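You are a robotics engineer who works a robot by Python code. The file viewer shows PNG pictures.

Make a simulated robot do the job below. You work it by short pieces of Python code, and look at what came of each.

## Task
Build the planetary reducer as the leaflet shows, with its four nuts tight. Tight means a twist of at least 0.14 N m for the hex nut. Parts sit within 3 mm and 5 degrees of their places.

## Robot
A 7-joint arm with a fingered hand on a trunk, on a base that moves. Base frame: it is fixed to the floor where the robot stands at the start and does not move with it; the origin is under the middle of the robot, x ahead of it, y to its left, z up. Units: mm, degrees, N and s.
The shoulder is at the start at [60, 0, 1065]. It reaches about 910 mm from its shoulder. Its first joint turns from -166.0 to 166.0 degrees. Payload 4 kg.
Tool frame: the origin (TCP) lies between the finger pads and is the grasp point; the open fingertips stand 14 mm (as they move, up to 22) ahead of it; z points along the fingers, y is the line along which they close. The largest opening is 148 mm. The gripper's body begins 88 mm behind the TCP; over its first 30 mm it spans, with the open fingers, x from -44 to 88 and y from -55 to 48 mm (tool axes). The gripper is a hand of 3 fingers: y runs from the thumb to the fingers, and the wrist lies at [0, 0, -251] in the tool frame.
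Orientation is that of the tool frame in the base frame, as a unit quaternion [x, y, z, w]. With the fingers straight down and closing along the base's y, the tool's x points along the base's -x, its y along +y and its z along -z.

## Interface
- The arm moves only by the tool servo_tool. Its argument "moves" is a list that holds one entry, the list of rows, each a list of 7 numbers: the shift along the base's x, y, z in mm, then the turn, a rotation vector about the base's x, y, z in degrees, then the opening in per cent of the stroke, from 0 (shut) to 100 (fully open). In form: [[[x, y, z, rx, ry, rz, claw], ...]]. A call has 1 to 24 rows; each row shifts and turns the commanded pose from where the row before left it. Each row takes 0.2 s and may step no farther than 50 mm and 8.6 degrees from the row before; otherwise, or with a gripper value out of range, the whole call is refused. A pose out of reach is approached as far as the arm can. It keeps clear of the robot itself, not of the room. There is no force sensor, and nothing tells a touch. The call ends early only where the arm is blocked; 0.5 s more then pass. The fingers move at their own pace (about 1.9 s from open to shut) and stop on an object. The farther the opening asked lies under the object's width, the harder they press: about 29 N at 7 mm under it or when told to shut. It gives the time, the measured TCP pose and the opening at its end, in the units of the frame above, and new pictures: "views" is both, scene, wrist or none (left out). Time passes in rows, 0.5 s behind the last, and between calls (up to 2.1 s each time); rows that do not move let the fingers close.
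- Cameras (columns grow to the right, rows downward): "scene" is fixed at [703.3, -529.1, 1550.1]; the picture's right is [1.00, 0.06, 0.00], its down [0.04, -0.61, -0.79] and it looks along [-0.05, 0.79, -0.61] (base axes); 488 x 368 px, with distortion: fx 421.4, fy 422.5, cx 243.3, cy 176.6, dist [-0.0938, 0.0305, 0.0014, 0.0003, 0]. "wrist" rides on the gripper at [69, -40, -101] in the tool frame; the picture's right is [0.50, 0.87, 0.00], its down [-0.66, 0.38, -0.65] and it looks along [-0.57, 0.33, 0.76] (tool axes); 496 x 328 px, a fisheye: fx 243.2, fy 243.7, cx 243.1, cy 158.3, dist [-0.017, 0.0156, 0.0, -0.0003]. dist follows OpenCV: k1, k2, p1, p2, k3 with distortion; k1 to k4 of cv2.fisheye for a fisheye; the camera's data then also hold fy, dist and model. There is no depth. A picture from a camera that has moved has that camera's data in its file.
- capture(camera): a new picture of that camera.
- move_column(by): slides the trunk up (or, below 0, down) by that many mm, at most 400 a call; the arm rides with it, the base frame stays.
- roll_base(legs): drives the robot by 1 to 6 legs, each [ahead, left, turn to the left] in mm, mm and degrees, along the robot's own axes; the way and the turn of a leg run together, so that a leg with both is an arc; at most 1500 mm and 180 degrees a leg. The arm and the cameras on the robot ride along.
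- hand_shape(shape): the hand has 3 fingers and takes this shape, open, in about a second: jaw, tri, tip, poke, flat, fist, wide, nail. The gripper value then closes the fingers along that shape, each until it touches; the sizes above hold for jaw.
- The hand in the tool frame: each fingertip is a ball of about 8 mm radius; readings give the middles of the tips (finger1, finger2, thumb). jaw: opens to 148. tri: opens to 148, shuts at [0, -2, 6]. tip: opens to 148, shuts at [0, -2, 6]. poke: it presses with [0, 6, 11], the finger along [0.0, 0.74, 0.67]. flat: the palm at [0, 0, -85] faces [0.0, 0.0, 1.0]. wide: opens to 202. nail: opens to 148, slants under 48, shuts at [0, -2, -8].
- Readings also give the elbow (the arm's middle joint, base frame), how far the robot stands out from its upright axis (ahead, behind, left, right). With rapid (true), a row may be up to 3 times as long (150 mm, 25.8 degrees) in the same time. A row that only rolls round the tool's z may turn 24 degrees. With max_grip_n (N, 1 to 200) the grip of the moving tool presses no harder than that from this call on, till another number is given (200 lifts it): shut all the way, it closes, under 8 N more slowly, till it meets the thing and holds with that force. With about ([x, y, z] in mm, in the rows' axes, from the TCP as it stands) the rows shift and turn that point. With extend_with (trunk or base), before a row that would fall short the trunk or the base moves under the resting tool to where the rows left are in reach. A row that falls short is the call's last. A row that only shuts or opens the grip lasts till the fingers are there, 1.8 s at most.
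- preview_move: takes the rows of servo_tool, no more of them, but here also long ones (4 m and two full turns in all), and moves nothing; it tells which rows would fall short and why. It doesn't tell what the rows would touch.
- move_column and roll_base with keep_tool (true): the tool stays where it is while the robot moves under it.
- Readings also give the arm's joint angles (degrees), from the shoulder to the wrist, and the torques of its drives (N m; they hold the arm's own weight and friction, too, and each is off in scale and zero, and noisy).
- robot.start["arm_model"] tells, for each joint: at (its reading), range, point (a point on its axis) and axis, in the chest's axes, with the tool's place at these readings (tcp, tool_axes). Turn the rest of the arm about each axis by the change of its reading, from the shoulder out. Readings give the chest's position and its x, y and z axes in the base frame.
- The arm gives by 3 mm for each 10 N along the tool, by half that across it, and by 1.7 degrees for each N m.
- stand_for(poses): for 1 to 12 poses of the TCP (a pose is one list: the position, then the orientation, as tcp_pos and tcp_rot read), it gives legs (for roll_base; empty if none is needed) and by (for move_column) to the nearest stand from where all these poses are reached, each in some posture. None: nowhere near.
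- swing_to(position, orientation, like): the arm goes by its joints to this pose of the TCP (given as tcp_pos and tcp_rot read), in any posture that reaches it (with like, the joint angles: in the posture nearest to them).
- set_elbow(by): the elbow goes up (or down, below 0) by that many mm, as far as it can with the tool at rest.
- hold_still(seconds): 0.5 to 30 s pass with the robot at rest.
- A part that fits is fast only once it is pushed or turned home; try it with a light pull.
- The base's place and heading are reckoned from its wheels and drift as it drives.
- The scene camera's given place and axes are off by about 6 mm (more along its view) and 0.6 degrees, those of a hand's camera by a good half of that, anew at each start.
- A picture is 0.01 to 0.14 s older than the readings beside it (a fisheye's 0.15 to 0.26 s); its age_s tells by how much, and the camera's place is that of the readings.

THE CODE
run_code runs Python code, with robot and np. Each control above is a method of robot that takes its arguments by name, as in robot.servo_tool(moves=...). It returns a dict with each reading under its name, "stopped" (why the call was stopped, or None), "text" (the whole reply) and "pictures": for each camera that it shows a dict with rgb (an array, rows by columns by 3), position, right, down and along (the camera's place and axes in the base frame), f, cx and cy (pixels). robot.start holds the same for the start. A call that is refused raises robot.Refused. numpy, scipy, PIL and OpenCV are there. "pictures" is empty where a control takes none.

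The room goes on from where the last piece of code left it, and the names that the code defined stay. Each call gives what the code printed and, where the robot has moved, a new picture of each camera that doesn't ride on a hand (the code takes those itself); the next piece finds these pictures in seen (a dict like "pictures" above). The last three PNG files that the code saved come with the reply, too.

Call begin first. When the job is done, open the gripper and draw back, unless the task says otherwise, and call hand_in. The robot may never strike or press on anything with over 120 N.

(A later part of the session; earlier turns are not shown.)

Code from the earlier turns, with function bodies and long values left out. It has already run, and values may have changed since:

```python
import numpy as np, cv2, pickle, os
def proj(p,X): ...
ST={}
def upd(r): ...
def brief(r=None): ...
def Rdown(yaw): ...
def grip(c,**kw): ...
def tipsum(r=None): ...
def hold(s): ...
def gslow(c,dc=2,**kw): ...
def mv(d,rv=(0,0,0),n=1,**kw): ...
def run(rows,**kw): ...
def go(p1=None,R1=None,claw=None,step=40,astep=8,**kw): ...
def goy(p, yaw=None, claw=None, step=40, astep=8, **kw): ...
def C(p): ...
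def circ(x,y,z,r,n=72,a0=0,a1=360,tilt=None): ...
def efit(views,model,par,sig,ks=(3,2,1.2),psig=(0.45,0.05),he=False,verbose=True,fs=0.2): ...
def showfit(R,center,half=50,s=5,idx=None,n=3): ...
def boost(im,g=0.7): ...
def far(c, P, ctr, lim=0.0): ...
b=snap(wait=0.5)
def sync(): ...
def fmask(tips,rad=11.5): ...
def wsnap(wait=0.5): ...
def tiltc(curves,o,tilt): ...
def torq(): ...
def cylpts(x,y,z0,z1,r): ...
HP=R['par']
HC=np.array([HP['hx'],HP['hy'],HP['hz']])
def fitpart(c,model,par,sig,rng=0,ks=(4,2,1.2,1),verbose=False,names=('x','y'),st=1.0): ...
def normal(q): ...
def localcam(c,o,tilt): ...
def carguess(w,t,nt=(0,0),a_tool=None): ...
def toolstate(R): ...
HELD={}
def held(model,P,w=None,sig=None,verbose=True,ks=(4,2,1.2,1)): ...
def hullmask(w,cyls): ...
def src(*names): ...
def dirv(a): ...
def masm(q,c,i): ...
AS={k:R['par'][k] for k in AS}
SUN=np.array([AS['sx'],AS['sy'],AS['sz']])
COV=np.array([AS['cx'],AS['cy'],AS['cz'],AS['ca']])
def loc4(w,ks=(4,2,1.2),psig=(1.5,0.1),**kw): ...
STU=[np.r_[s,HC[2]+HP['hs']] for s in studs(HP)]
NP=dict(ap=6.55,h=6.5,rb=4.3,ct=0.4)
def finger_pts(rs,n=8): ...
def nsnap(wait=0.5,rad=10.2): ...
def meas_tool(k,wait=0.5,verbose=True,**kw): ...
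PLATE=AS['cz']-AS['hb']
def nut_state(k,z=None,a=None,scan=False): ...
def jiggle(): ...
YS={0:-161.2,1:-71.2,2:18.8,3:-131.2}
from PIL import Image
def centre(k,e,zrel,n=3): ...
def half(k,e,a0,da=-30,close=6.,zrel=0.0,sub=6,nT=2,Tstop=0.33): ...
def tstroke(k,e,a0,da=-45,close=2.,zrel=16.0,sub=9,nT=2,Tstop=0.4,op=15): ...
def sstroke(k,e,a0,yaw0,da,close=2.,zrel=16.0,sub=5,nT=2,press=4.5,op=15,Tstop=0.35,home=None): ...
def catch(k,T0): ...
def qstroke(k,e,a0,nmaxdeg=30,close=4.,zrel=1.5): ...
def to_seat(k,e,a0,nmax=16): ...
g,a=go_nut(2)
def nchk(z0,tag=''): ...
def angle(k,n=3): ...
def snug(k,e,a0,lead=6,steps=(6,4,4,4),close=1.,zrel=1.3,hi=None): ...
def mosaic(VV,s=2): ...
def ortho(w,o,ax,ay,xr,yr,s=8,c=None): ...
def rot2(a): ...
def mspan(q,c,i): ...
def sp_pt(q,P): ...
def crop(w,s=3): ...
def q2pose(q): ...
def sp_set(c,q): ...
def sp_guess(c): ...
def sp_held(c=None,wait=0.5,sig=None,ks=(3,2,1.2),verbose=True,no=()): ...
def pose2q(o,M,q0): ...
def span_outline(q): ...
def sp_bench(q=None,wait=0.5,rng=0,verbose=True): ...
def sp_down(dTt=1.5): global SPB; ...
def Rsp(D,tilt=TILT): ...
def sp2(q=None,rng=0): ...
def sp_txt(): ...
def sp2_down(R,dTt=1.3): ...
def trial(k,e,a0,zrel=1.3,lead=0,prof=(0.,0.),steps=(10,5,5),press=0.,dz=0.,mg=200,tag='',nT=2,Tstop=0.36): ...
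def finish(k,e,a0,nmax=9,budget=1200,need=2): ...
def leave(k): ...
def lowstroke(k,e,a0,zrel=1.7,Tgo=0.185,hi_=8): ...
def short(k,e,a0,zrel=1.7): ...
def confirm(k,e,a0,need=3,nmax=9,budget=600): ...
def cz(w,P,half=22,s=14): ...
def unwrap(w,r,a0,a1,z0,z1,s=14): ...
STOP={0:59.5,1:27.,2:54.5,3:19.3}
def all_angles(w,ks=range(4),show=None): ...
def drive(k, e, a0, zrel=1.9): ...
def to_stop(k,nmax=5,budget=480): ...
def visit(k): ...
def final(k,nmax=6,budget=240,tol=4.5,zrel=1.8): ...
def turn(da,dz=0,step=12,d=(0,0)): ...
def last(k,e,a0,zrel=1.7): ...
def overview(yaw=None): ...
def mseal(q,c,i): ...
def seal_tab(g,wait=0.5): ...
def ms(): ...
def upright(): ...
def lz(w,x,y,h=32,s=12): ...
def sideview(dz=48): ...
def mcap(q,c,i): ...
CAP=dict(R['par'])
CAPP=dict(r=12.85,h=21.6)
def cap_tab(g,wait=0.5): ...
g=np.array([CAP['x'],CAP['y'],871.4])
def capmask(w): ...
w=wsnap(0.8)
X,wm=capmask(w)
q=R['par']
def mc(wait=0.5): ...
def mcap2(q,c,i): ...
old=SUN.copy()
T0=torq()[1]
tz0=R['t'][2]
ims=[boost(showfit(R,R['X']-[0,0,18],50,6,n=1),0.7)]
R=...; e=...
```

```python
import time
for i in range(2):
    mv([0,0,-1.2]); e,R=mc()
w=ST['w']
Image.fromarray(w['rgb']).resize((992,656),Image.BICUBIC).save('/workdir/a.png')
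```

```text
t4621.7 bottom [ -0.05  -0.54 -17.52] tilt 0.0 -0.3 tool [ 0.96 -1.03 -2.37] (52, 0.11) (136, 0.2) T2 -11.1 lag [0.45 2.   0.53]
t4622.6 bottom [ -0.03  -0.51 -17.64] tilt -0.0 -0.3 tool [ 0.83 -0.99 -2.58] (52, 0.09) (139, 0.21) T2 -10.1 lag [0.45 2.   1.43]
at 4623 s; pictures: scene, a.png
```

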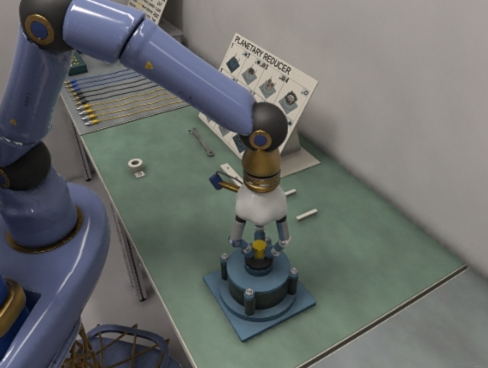

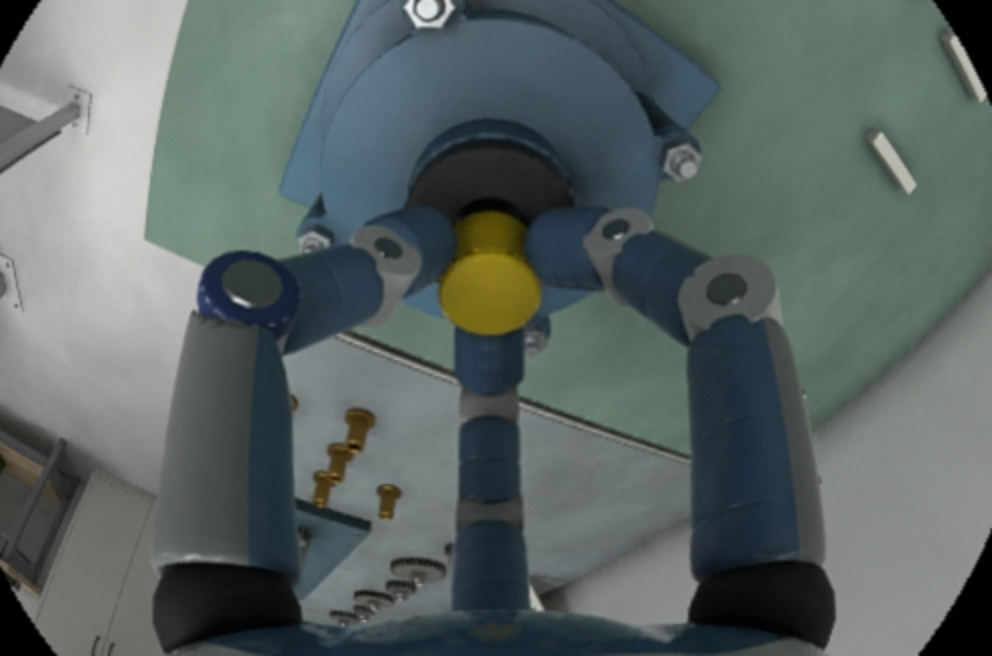

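```python
print(ST['p'],ST['cp'],ST['claw'],tipsum() if callable(tipsum) else None)
mv([0,0,1.5]); 
grip(19); grip(27); hold(0.5); brief()
w=wsnap(0.2); a=w['rgb'].copy()
X,wm=capmask(w); print(X, X-SUN)
mv([0,0,36],n=4); w=wsnap(0.6); b=w['rgb'].copy(); brief()
Image.fromarray(np.hstack([a,b])).resize((1984,656),Image.BICUBIC).save('/workdir/a.png')
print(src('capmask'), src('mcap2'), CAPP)
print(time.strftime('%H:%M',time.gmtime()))
```

```text
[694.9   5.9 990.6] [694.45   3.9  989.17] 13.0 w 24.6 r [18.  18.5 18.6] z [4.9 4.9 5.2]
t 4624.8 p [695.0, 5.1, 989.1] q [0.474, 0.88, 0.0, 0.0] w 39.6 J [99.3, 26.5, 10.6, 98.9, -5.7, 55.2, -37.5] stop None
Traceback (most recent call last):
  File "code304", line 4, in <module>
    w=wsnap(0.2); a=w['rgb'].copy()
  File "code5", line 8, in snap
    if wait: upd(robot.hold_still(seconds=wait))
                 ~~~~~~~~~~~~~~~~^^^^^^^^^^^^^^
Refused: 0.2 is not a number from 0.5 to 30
at 4625 s; pictures: scene
```

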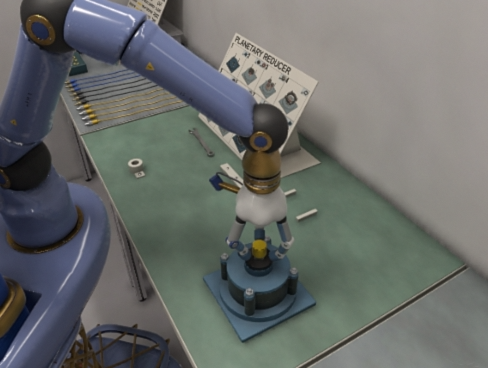

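```python
w=wsnap(0); a=w['rgb'].copy()
X,wm=capmask(w); print(X, X-SUN)
mv([0,0,36],n=4); w=wsnap(0.6); b=w['rgb'].copy(); brief()
Image.fromarray(np.hstack([a,b])).resize((1984,656),Image.BICUBIC).save('/workdir/a.png')
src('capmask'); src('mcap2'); print(CAPP)
```

```text
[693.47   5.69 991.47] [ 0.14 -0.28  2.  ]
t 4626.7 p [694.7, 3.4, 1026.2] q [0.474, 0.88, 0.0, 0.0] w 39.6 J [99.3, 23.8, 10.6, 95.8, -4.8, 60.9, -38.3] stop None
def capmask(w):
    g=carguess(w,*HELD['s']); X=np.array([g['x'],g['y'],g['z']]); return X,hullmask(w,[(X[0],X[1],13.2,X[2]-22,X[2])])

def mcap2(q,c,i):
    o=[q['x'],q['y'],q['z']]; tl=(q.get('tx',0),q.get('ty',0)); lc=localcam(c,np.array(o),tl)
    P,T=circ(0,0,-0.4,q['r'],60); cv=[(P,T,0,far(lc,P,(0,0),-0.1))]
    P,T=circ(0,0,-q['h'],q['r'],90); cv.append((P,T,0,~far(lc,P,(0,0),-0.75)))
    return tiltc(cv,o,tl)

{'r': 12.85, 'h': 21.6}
at 4627 s; pictures: scene, a.png
```

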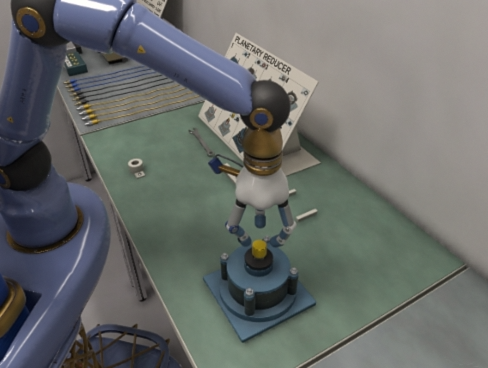

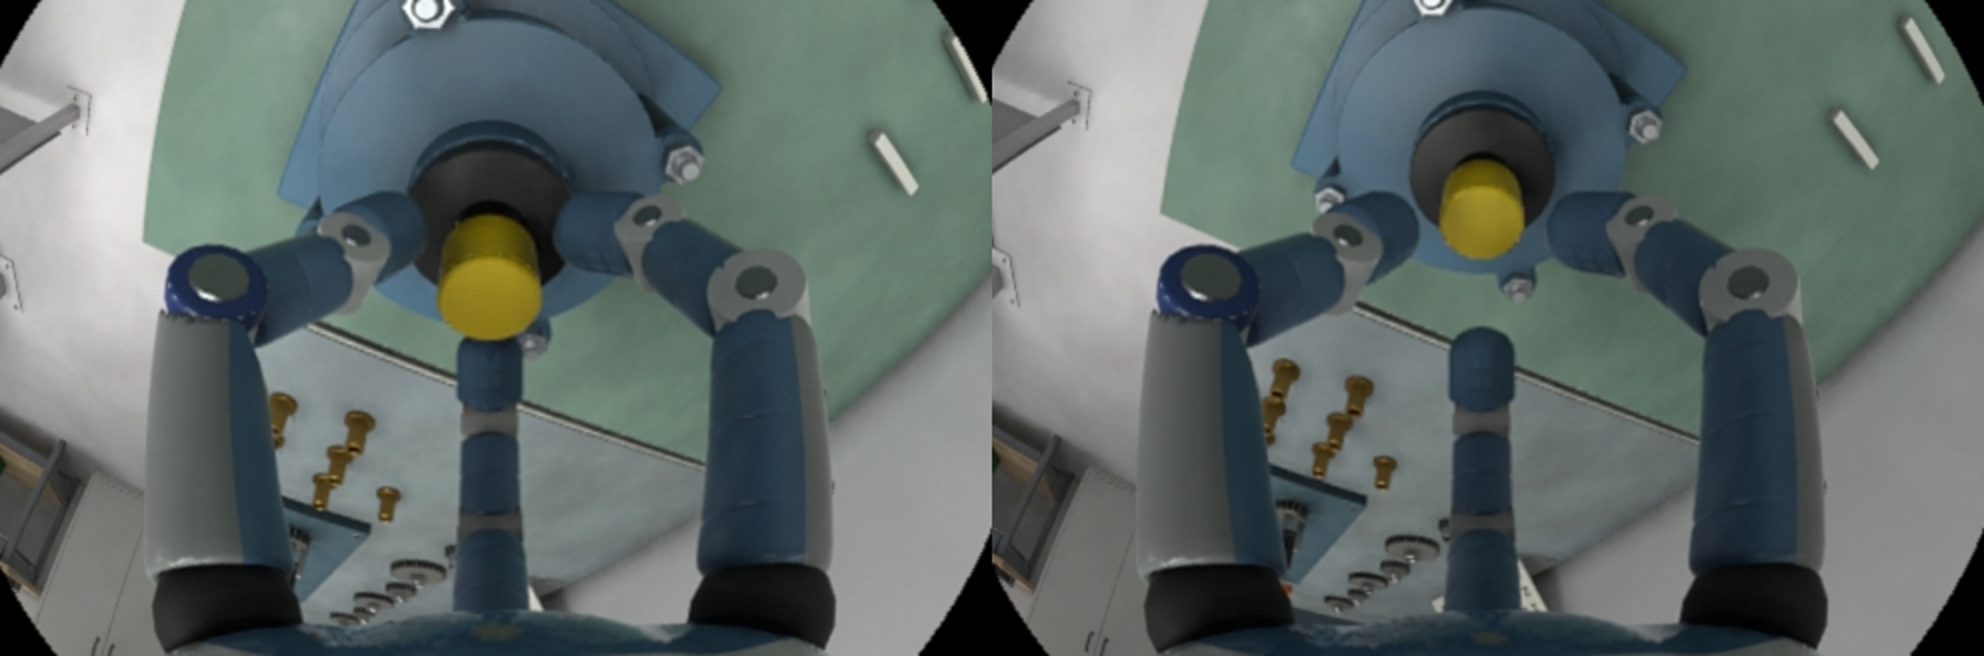

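```python
t0=time.time()
grip(0,max_grip_n=200); hold(0.5); print(tipsum())
w=wsnap(0); c=loc4(w,top=0); print(c.get('nfit'))
print('p',ST['p'],'cp',ST['cp'],'SUN',SUN)
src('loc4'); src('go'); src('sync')
print(AS)
```

```text
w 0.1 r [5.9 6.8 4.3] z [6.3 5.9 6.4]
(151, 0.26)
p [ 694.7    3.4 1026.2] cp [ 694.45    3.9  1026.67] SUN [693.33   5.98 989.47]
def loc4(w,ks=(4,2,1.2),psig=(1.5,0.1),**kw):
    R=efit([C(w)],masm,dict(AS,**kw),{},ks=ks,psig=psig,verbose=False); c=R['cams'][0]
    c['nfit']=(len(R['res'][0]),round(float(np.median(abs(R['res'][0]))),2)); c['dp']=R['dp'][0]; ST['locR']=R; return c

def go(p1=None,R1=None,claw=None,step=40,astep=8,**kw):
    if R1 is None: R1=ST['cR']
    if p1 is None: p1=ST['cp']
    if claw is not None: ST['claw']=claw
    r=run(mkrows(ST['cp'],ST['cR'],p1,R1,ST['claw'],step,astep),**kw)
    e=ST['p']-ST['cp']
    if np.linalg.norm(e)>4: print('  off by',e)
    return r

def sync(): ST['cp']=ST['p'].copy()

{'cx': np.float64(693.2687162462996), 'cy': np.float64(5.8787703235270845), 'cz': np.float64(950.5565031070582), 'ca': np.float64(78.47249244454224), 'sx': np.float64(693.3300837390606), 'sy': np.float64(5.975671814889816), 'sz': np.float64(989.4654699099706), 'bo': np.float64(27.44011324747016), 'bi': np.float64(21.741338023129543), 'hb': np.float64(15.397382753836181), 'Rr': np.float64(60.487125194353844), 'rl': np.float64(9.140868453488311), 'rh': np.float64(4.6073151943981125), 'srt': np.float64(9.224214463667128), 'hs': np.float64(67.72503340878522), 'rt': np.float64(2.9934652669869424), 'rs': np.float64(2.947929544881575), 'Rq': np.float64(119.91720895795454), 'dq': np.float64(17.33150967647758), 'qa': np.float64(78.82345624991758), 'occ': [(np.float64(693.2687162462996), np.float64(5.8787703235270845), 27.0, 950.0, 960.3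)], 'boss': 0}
at 4629 s; pictures: scene
```

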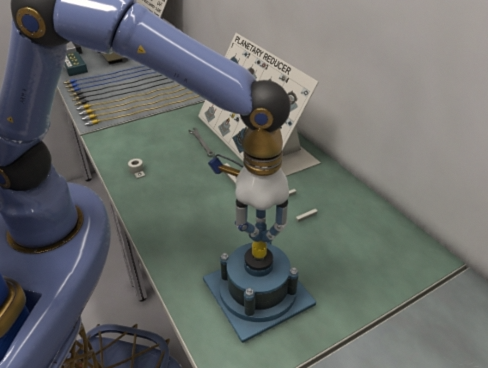

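```python
AS['top']=0
tips=np.array(w['tips']); print(np.round(tips,1)); dp=c['dp']; print('dp',dp)
cen=tips.mean(0)+dp[:3] if len(dp)>=3 else tips.mean(0)
print('tips centre rel SUN',cen-SUN)
```

```text
[[ 4.3  4.1  6.3]
 [-5.1  4.5  5.9]
 [-0.2 -4.3  6.4]]
dp [ 0.39  0.25 -0.19  0.12 -0.1   0.21]
tips centre rel SUN [-693.27   -4.29 -983.46]
at 4629 s; pictures: none, as the robot has not moved
```

```python
Rm=ST['R'] if isinstance(ST['R'],np.ndarray) else ST['R'].as_matrix()
cen=ST['p']+Rm@tips.mean(0)+dp[:3]; d=SUN-cen; print('centre rel SUN',cen-SUN)
ztouch=SUN[2]+4+8.3-cen[2]; print('to touch',ztouch)
mv([d[0],d[1],ztouch+4],n=3); T0=torq()[1]; print('T0',T0,ST['p'],ST['p']-ST['cp'])
t0=time.time()
for i in range(7):
    mv([0,0,-1.7]); T=torq()[1]; print(i,ST['p'],'lag',ST['p']-ST['cp'],'dT2 %.1f'%(T-T0),'%.0fs'%(time.time()-t0))
    if T-T0>7.5 or time.time()-t0>150: break
mv([0,0,24],n=4); brief()
```

```text
centre rel SUN [ 3.14 -1.82 30.34]
to touch -18.0406131811651
T0 -12.84 [ 692.2    5.6 1011.6] [ 0.89 -0.12 -1.03]
0 [ 692.5    7.4 1008.5] lag [ 1.19  1.68 -2.43] dT2 0.3 1s
1 [ 691.     7.7 1007.8] lag [-0.31  1.98 -1.43] dT2 0.7 3s
2 [ 691.5    7.5 1007.5] lag [ 0.19  1.78 -0.03] dT2 2.7 6s
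3 [ 691.2    5.3 1008.1] lag [-0.11 -0.42  2.27] dT2 3.8 10s
4 [ 691.3    5.5 1008. ] lag [-0.01 -0.22  3.87] dT2 6.5 13s
5 [ 691.4    5.6 1007.9] lag [ 0.09 -0.12  5.47] dT2 8.8 17s
t 4634.2 p [690.0, 7.4, 1024.5] q [0.474, 0.881, 0.0, 0.0] w 0.1 J [98.8, 23.1, 10.1, 97.2, -4.5, 60.2, -38.2] stop None
at 4634 s; pictures: scene
```

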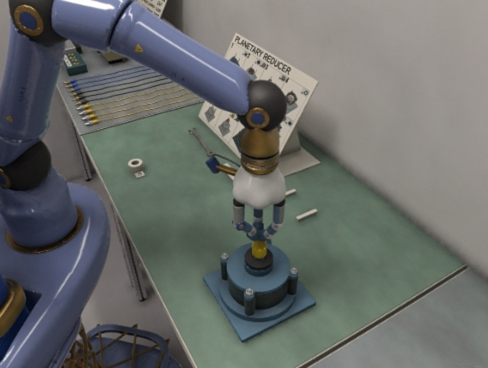

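```python
go(np.r_[ST['cp'][:2],1048],step=20); sync()
upd(robot.hand_shape(shape='nail')); ST['claw']=100; hold(0.5); grip(13,max_grip_n=200); brief()
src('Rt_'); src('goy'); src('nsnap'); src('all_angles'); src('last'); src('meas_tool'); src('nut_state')
```

```text
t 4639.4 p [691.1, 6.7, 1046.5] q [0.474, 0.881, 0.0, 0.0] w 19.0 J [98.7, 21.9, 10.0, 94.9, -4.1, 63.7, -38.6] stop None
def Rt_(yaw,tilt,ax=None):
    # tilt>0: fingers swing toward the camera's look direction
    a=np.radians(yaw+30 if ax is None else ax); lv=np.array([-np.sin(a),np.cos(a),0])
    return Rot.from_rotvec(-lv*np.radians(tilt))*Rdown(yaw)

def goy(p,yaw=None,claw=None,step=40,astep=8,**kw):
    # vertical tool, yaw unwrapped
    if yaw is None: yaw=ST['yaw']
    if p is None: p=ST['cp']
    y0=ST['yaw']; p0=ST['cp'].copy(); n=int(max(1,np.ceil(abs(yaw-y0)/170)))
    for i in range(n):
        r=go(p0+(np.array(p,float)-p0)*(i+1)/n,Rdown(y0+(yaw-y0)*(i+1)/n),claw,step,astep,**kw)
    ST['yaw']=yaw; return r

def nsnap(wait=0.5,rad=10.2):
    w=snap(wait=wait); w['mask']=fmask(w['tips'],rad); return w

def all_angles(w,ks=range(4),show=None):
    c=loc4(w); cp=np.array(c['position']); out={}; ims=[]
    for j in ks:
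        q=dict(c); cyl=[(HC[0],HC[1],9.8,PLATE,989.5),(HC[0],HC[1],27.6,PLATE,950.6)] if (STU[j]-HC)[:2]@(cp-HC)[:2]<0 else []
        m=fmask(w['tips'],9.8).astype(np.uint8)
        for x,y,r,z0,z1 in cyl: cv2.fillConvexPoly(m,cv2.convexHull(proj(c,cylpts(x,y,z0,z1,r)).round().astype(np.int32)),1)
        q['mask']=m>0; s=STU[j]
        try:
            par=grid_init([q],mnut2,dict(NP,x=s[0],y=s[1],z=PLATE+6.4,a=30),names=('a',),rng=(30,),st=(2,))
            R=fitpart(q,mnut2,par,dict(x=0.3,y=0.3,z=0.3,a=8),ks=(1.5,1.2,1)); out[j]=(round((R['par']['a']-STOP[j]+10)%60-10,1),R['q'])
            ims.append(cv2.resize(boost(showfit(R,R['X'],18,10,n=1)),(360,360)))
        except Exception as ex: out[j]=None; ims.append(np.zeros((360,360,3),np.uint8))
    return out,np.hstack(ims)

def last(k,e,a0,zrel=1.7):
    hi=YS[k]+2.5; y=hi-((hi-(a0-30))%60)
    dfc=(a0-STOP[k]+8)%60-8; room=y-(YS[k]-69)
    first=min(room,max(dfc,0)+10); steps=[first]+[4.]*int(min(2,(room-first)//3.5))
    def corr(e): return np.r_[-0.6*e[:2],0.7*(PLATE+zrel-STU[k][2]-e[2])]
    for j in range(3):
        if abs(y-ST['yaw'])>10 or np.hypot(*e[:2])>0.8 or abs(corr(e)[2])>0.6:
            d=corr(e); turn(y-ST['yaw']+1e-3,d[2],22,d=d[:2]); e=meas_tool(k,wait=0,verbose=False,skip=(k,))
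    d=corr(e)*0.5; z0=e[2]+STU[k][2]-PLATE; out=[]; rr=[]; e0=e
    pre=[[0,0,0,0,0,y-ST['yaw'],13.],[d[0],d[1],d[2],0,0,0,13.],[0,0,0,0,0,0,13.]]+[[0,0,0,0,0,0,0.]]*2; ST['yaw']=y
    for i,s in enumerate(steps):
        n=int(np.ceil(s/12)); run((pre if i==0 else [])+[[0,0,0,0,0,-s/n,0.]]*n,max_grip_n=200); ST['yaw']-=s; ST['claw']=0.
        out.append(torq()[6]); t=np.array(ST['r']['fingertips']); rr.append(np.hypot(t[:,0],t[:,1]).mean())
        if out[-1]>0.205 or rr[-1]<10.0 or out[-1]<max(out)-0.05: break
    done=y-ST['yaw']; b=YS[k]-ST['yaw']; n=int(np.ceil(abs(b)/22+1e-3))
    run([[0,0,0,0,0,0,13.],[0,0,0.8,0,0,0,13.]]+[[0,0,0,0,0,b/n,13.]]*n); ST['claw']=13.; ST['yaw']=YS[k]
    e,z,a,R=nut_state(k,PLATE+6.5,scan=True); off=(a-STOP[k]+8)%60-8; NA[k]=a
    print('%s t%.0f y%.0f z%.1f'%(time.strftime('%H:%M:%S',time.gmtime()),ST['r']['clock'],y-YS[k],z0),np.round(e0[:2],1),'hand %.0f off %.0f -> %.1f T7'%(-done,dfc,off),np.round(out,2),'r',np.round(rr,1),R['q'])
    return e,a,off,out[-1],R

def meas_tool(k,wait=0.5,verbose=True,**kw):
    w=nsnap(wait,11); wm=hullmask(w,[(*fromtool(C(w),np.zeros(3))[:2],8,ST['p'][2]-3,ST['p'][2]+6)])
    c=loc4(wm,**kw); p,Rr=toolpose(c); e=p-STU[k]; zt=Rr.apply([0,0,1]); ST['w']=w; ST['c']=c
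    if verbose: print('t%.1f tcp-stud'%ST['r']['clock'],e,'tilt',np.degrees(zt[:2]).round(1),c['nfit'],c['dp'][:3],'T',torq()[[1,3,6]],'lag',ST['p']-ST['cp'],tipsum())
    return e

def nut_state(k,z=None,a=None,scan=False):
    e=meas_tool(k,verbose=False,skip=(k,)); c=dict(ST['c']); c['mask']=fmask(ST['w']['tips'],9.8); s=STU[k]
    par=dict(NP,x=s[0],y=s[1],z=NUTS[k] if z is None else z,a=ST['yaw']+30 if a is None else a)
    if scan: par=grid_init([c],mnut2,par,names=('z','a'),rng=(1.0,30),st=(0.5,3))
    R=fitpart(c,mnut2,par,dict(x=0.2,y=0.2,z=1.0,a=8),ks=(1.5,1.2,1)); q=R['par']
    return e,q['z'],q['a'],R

at 4639 s; pictures: scene
```

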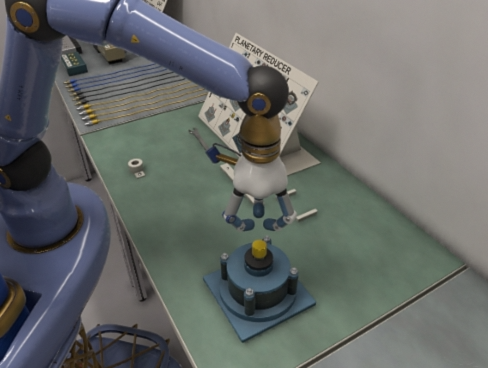

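```python
def overview(yaw=None,z=1015):
    yaw=ST['yaw'] if yaw is None else yaw; b=HP['ha']+45-30; yaw=b+90*np.round((yaw-b)/90)
    if yaw>40: yaw-=90
    ims=[]; res={}
    for y in (yaw,yaw-180 if yaw>-70 else yaw+180):
        goy(np.r_[(HC-dirv(y+30)*25)[:2],z],y,step=30,astep=8.5); w=nsnap(0.8)
        ks=[j for j in range(4) if (STU[j]-HC)[:2]@dirv(y+30)[:2]<0]; o,im=all_angles(w,ks); res.update(o); ims.append(im)
    print(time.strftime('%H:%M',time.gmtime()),'off the stop:',{j:(float(res[j][0]),res[j][1]) for j in sorted(res)}); return w,np.hstack(ims)
print(ST['yaw'])
w,im=overview()
Image.fromarray(im).save('/workdir/a.png'); Image.fromarray(w['rgb']).resize((992,656),Image.BICUBIC).save('/workdir/b.png'); brief()
```

```text
-56
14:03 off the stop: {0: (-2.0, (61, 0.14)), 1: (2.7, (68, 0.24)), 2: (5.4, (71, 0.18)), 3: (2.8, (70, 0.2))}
t 4647.6 p [708.7, -14.8, 1014.4] q [0.726, -0.687, 0.001, -0.001] w 19.0 J [126.8, 34.2, 47.6, 93.3, -27.3, 64.6, -173.0] stop None
at 4648 s; pictures: scene, a.png, b.png
```

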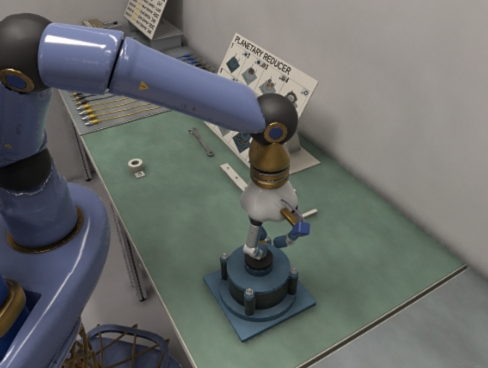

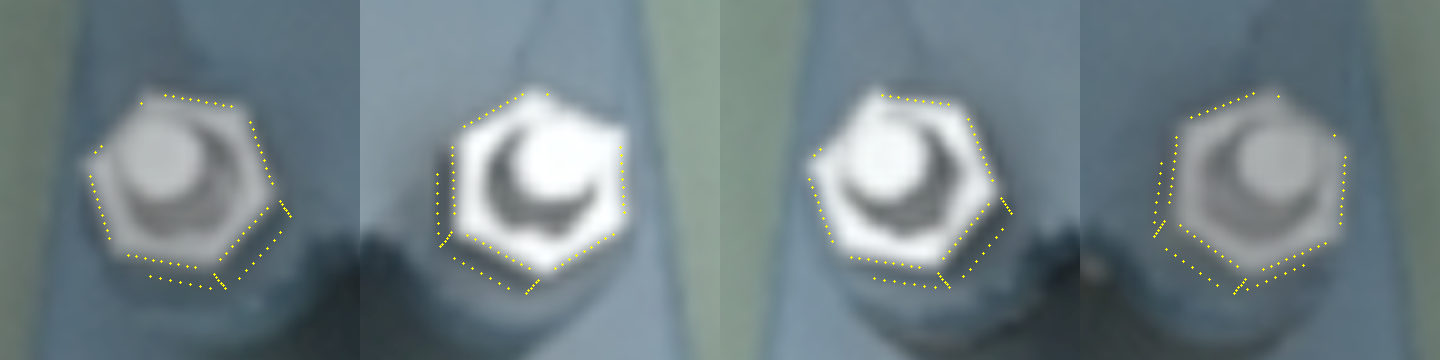

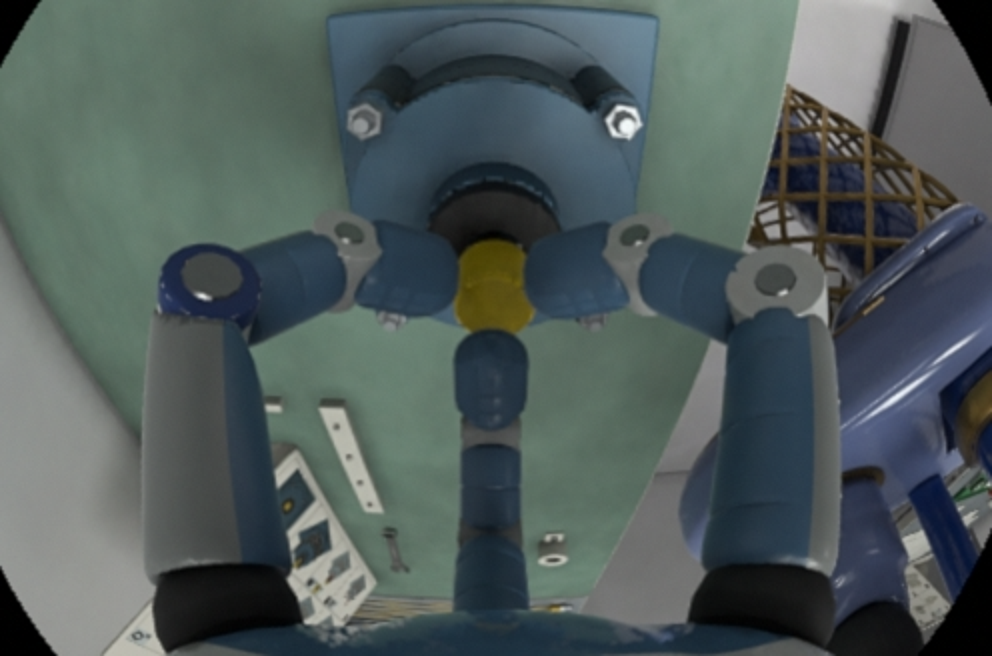

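```python
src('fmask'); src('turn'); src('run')
import inspect
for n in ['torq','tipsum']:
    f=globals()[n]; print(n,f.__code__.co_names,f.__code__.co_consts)
print(ST['r']['fingertips'], [k for k in ST['r'].keys()])
print(torq(), ST['r'].get('joint_torques'))
print({k:np.round(np.linalg.norm((STU[k]-HC)[:2]),1) for k in range(4)}, HP['ha'], YS, NP)
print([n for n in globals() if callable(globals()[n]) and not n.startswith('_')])
```

```text
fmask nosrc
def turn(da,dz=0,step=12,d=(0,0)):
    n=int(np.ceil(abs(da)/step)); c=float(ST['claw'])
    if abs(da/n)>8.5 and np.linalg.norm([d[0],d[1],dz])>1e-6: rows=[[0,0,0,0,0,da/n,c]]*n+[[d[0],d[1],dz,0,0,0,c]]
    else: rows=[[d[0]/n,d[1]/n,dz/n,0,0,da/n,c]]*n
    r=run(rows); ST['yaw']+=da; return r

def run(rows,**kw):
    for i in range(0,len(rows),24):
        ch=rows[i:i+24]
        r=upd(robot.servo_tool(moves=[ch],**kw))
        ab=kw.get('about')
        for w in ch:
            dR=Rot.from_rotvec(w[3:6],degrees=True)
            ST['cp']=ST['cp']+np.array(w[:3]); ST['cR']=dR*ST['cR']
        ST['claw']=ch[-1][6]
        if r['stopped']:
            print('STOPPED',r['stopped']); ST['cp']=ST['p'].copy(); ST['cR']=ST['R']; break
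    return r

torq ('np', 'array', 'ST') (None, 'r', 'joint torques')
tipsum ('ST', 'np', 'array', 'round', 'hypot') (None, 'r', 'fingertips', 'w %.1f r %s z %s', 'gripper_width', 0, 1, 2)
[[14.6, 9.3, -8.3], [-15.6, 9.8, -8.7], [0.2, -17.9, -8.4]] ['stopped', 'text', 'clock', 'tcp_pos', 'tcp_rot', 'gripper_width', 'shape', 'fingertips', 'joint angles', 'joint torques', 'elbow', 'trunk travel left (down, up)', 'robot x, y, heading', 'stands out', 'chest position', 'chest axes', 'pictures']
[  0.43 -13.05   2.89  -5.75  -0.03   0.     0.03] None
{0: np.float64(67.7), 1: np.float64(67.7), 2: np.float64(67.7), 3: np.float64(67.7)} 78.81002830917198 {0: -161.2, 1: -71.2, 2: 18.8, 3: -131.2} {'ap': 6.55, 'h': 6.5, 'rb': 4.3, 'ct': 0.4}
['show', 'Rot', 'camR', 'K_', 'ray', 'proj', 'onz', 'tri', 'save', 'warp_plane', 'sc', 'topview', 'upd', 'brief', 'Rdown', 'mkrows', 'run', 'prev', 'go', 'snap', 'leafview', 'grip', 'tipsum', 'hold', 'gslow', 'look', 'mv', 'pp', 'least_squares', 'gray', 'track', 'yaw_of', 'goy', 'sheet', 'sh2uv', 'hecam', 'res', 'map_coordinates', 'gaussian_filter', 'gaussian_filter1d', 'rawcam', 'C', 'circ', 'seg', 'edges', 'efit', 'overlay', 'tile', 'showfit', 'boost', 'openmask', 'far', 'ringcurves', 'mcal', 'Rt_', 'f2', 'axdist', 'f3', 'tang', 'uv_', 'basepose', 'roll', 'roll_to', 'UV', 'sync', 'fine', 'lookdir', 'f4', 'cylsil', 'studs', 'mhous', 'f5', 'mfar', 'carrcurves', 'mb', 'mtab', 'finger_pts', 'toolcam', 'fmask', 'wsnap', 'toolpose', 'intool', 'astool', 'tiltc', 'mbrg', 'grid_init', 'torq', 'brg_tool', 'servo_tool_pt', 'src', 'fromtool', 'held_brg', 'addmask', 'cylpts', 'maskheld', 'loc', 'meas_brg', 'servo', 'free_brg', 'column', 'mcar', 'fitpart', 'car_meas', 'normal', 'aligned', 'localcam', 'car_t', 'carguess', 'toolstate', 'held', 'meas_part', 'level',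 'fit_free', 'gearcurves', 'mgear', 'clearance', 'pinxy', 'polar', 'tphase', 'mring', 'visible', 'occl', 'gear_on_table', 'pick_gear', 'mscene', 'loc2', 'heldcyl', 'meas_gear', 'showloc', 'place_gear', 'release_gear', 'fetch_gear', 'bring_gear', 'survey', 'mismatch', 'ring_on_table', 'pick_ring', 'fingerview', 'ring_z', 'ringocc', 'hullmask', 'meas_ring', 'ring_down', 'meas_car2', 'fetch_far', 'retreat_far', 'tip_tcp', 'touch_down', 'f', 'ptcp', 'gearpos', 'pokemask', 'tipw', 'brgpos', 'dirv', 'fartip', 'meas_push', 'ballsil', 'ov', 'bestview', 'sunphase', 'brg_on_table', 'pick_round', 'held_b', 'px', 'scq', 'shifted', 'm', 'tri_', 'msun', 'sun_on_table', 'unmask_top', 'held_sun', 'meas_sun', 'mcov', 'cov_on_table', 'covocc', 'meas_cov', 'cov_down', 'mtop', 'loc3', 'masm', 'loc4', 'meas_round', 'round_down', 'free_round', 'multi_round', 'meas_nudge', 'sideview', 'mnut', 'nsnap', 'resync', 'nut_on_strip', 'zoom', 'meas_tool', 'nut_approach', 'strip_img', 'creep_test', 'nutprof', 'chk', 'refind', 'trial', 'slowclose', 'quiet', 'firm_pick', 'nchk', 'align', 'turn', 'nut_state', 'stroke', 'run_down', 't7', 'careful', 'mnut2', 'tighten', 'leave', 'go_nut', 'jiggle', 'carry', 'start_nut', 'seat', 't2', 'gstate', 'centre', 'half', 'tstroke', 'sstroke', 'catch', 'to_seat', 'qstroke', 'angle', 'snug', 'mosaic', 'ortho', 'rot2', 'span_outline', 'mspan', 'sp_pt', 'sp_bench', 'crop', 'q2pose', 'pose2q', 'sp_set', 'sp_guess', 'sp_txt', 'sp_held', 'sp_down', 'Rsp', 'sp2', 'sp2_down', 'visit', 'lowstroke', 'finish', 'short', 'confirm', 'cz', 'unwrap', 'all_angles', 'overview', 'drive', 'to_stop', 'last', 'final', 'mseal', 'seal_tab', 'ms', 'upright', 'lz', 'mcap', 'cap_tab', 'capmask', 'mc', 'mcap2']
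at 4648 s; pictures: none, as the robot has not moved
```

```python
import dis
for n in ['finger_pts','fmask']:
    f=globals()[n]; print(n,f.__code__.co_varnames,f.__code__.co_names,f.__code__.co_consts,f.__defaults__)
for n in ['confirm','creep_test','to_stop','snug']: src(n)
tp=np.array(ST['r']['fingertips'])
try:
    P=finger_pts(tp); print(type(P),np.array(P).shape); print(np.round(np.array(P),1))
except Exception as ex: print(ex)
```

```text
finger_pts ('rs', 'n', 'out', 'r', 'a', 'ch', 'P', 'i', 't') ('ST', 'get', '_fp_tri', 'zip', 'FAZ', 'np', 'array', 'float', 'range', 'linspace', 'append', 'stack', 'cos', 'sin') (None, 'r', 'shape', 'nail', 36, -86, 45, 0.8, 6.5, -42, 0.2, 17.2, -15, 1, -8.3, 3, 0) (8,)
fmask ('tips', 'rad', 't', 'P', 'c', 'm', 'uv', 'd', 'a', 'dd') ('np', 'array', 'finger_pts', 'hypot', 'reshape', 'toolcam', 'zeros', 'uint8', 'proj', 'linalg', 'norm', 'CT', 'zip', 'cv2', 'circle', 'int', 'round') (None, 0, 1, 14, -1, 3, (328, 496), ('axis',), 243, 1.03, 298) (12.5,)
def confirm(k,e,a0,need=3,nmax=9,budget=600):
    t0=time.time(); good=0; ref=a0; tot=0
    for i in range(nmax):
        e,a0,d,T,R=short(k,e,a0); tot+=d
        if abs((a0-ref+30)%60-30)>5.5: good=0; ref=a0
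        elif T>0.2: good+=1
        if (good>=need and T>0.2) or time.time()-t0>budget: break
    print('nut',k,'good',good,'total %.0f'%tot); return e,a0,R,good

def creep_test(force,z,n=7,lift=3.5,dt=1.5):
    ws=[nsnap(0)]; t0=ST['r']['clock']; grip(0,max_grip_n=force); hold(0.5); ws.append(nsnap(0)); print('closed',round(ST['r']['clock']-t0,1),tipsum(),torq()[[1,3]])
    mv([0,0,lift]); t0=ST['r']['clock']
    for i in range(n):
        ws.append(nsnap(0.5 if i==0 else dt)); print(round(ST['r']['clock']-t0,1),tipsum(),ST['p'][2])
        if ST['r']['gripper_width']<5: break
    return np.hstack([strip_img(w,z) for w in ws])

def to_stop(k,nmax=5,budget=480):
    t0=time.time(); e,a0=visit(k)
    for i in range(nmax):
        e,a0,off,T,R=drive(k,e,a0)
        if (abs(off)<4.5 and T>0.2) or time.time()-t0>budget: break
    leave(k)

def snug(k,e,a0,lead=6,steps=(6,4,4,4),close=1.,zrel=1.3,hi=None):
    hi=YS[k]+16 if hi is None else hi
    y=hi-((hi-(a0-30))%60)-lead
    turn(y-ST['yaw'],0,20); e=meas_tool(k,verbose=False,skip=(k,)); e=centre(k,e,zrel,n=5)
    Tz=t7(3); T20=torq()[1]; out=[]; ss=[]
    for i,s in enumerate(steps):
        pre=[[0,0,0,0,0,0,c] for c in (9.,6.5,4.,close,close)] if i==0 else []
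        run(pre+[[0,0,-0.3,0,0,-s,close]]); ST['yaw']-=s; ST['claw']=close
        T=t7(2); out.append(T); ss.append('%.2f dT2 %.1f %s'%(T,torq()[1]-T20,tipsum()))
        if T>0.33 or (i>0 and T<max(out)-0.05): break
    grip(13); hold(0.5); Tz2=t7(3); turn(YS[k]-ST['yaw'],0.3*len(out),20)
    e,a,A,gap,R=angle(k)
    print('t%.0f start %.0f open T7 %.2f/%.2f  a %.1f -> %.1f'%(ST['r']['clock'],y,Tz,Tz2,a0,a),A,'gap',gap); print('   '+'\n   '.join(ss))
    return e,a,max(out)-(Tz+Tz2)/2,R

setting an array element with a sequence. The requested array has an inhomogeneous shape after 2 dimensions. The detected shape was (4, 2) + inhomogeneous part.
at 4648 s; pictures: none, as the robot has not moved
```

```python
def clr(k,yaw,rt=17.7,zrel=1.7,rad=9.5):
    P=np.array(finger_pts([rt]*3,14)).reshape(-1,3); W=Rdown(yaw).apply(P)+np.r_[STU[k][:2],PLATE+zrel]
    r=np.hypot(*(W-HC)[:,:2].T); out=[]
    for R_,z0,z1 in ((27.4,935,950.6),(27.0,950.6,960.3),(13,971.8,993.5)):
        dr=np.maximum(r-R_,0); dz=np.maximum(np.maximum(W[:,2]-z1,z0-W[:,2]),0); out.append((np.hypot(dr,dz)-rad).min())
    return np.round(out,1)
print(np.round(np.array(finger_pts([17.7]*3,3)).reshape(-1,3)[:9],1))
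for dy in range(20,-91,-10): print(dy,clr(2,YS[2]+dy),clr(2,YS[2]+dy,11))
```

```text
[[ 31.2  18.  -86. ]
 [ 39.   22.5 -65.1]
 [ 46.7  27.  -44.2]
 [ 46.7  27.  -44.2]
 [ 38.5  22.2 -29.6]
 [ 30.2  17.4 -15. ]
 [ 30.2  17.4 -15. ]
 [ 23.2  13.4 -11.6]
 [ 16.2   9.3  -8.3]]
20 [-3.3 -8.  -5.2] [ 1.8 -3.3 -1. ]
10 [-0.5 -4.2  2.6] [ 3.9 -0.5  5.1]
0 [ 4.   1.4 11.7] [ 7.4  4.1 12.8]
-10 [ 9.6  8.3 21. ] [11.9  9.8 21.1]
-20 [15.7 15.4 29.5] [16.9 16.  29.3]
-30 [21.7 22.1 37.4] [22.  22.1 36.6]
-40 [15.7 15.4 29.5] [16.9 16.  29.3]
-50 [ 9.6  8.3 21. ] [11.9  9.8 21.1]
-60 [ 4.   1.4 11.6] [ 7.4  4.  12.8]
-70 [-0.5 -4.2  2.5] [ 3.9 -0.6  5.1]
-80 [-3.3 -8.  -5.2] [ 1.8 -3.3 -1. ]
-90 [-4.3 -8.9 -8.8] [ 1.  -4.4 -3.4]
at 4648 s; pictures: none, as the robot has not moved
```

```python
def visit2(k,dy=-30):
    s=STU[k]; phi=HP['ha']+90*k
    goy(np.r_[s[:2],1018],YS[k]+dy,step=45,astep=8.5); sync()
    goy(np.r_[(s+dirv(phi)*3)[:2],985],step=15); goy(s+[0,0,14],step=14); e=meas_tool(k,verbose=False,skip=(k,))
    mv([-0.8*e[0],-0.8*e[1],3-e[2]],n=2); e=meas_tool(k,wait=0,verbose=False,skip=(k,))
    mv([-0.6*e[0],-0.6*e[1],-5.0-e[2]],n=3); return ang2(k)
def ang2(k,n=2):
    A=[]
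    for i in range(n):
        e,z,a,R=nut_state(k,PLATE+6.5,scan=True); A.append((a-STOP[k]+15)%60-15)
    print(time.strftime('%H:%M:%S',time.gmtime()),'nut',k,'dy %.0f'%(ST['yaw']-YS[k]),'off',np.round(A,1),'z %.1f'%(z-PLATE),R['q'],e); ST['Rn']=R
    return e,STOP[k]+np.mean(A)
def nimg(): 
    R=ST['Rn']; return cv2.resize(boost(showfit(R,R['X'],18,10,n=1)),(360,360))
e,a0=visit2(2); ims=[nimg()]
turn(22,0,22); e,a1=ang2(2); ims.append(nimg())
turn(-41,0,22); e,a2=ang2(2); ims.append(nimg())
Image.fromarray(np.hstack(ims)).save('/workdir/a.png'); Image.fromarray(ST['w']['rgb']).resize((992,656),Image.BICUBIC).save('/workdir/b.png'); brief()
```

```text
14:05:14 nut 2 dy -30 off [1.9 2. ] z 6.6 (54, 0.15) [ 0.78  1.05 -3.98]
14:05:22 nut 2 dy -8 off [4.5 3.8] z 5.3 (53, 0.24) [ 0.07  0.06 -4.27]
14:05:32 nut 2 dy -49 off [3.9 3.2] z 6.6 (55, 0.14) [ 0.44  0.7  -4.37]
t 4659.1 p [681.5, -61.1, 941.4] q [0.265, 0.964, 0.001, -0.001] w 19.0 J [113.5, 31.6, 18.3, 101.3, -12.3, 49.2, -66.2] stop None
at 4659 s; pictures: scene, a.png, b.png
```

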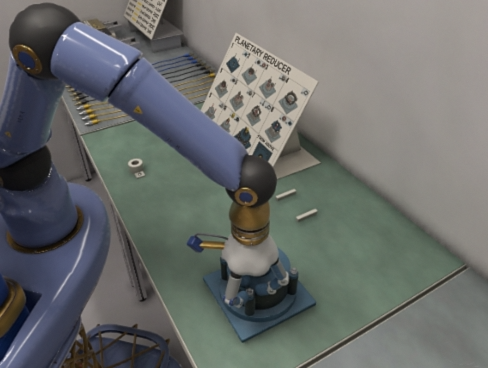

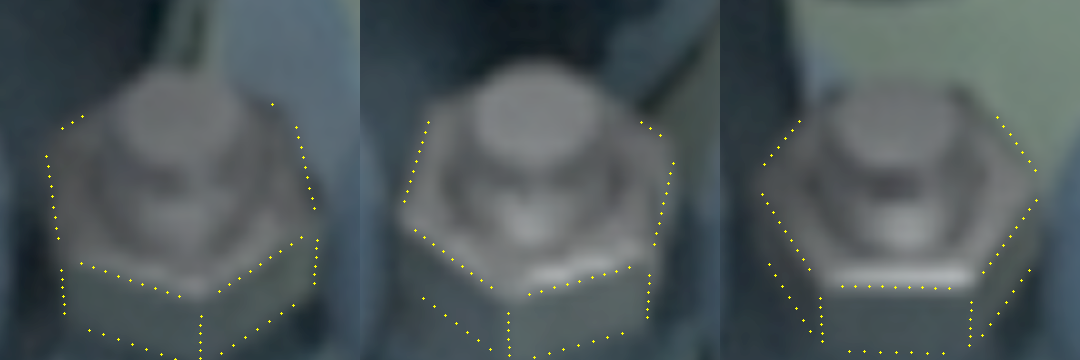

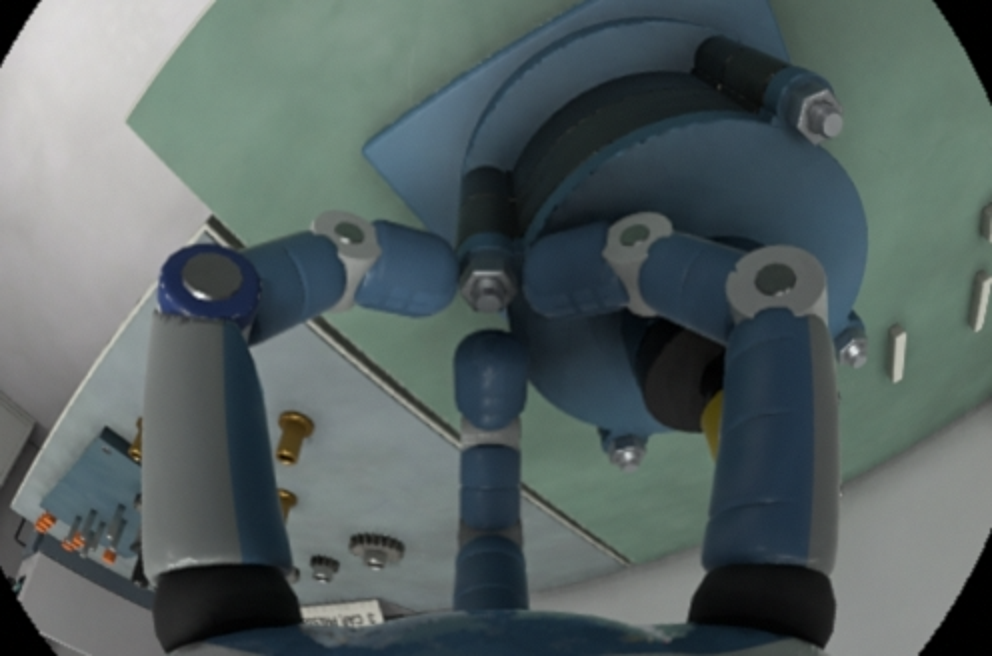

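```python
def ctr(k,e,y,zrel=1.9):
    def corr(e): return np.r_[-0.6*e[:2],0.7*(PLATE+zrel-STU[k][2]-e[2])]
    for j in range(4):
        if abs(y-ST['yaw'])>3 or np.hypot(*e[:2])>0.7 or abs(corr(e)[2])>0.5:
            d=corr(e); turn(y-ST['yaw']+1e-3,d[2],22,d=d[:2]); e=meas_tool(k,wait=0,verbose=False,skip=(k,))
    return e,corr(e)*0.5
def twist(k,e,a0,steps,lim,zrel=1.9,back=0,budget=150):
    t0=time.time(); hi=YS[k]-3; y=hi-((hi-(a0-30))%60); e,d=ctr(k,e,y,zrel); z0=e[2]+STU[k][2]-PLATE
    run([[0,0,0,0,0,y-ST['yaw'],13.],[d[0],d[1],d[2],0,0,0,13.],[0,0,0,0,0,0,13.]]+[[0,0,0,0,0,0,0.]]*2,max_grip_n=200); ST['yaw']=y; ST['claw']=0.
    def rd():
        t=np.array(ST['r']['fingertips']); return (round(ST['yaw']-y,1),float(torq()[6]),round(float(np.hypot(t[:,0],t[:,1]).mean()),1))
    out=[rd()]
    for s in steps:
        run([[0,0,0,0,0,s,0.]]); ST['yaw']+=s; out.append(rd())
        if abs(out[-1][1])>lim or out[-1][2]<10.0 or time.time()-t0>budget: break
    if back: run([[0,0,0,0,0,back,0.]]); ST['yaw']+=back; out.append(rd())
    b=YS[k]-49-ST['yaw']
    run([[0,0,0,0,0,0,13.],[0,0,1.5,0,0,0,13.],[0,0,0,0,0,b,13.]]); ST['claw']=13.; ST['yaw']+=b
    print('start dy %.0f z %.1f'%(y-YS[k],z0),np.round(e[:2],1),out,'%.0fs'%(time.time()-t0))
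    return ang2(k)
print([float(torq()[6])])
e,a3=twist(2,e,a2,[3,3,3,3],0.115); ims=[ims[-1],nimg()]
Image.fromarray(np.hstack(ims)).save('/workdir/a.png')
```

```text
[0.0]
start dy -51 z 1.4 [ 0.1 -0.3] [(np.float64(0.0), 0.06, 10.5), (np.float64(3.0), -0.11, 10.6), (np.float64(6.0), -0.18, 10.6)] 54s
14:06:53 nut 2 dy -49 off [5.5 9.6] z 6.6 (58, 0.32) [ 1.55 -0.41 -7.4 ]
at 4667 s; pictures: scene, a.png
```

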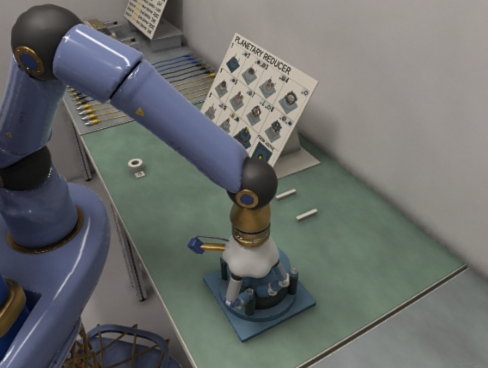

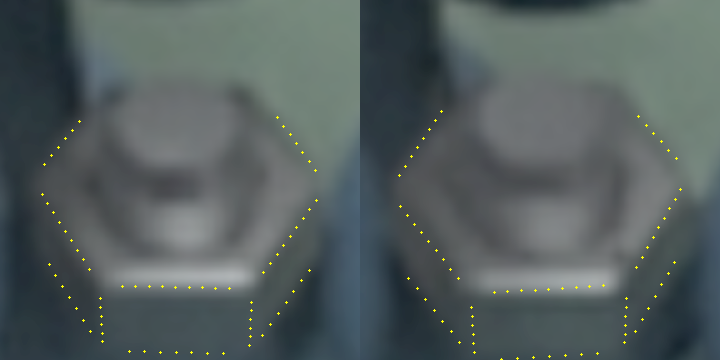

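```python
mv([-0.6*e[0],-0.6*e[1],-4.4-e[2]],n=2); e,a3=ang2(2,3); ims=[ims[0],nimg()]
turn(19,0,22); e,a4=ang2(2,2); ims.append(nimg())
Image.fromarray(np.hstack(ims)).save('/workdir/a.png')
```

```text
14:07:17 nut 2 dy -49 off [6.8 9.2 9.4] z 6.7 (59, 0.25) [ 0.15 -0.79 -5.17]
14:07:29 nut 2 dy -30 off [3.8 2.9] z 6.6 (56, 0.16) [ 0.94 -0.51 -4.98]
at 4671 s; pictures: scene, a.png
```

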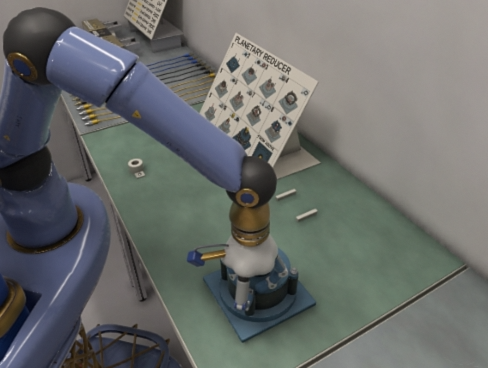

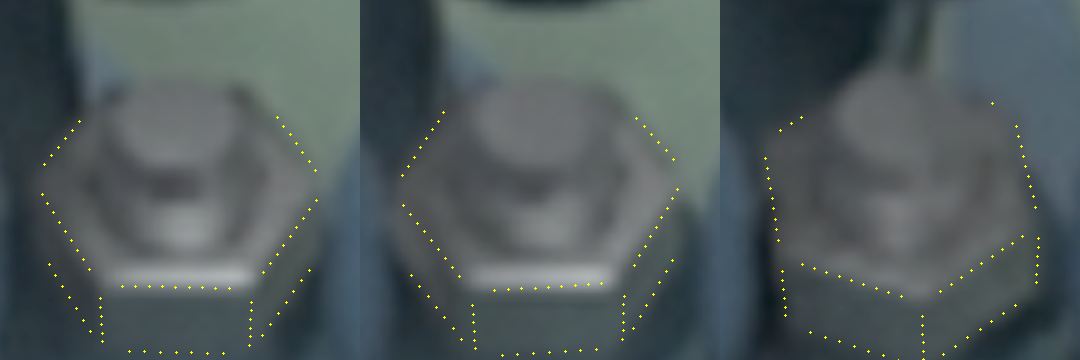

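```python
e,a5=twist(2,e,a4+1,[-6,-3,-3,-3],0.245,zrel=1.9,back=2); ims=[ims[1],nimg()]
mv([-0.6*e[0],-0.6*e[1],-4.4-e[2]],n=1); turn(19,0,22); e,a6=ang2(2,2); ims.append(nimg())
Image.fromarray(np.hstack(ims)).save('/workdir/a.png')
```

```text
start dy -50 z 2.3 [-0.3 -0.1] [(np.float64(0.0), 0.06, 9.8), (np.float64(-6.0), 0.11, 9.7), (np.float64(-4.0), 0.12, 9.5)] 42s
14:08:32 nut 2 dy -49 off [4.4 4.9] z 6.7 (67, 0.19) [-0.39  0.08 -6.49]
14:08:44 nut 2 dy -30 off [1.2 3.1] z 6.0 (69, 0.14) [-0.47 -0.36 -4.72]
at 4680 s; pictures: scene, a.png
```

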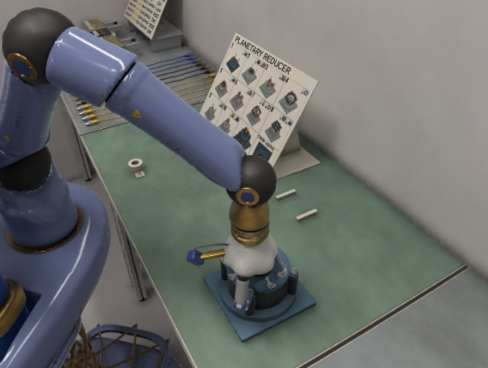

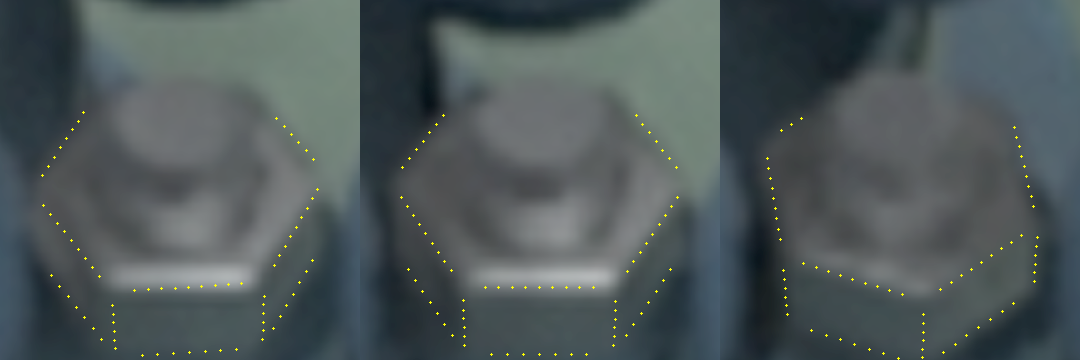

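```python
e,a5=twist(2,e,a6+1,[-5,-3,-3,-3],0.245,zrel=1.3,back=2); ims=[ims[1],nimg()]
mv([-0.6*e[0],-0.6*e[1],-4.4-e[2]],n=1); turn(19,0,22); e,a6=ang2(2,2); ims.append(nimg())
Image.fromarray(np.hstack(ims)).save('/workdir/a.png')
```

```text
start dy -51 z 1.2 [0.1 0.1] [(np.float64(0.0), 0.12, 11.2), (np.float64(-5.0), 0.2, 11.0), (np.float64(-8.0), 0.29, 10.9), (np.float64(-6.0), 0.23, 11.1)] 77s
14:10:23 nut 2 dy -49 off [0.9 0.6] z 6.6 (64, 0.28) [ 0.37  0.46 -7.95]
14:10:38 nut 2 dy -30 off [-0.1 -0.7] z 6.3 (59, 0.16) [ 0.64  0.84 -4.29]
at 4690 s; pictures: scene, a.png
```

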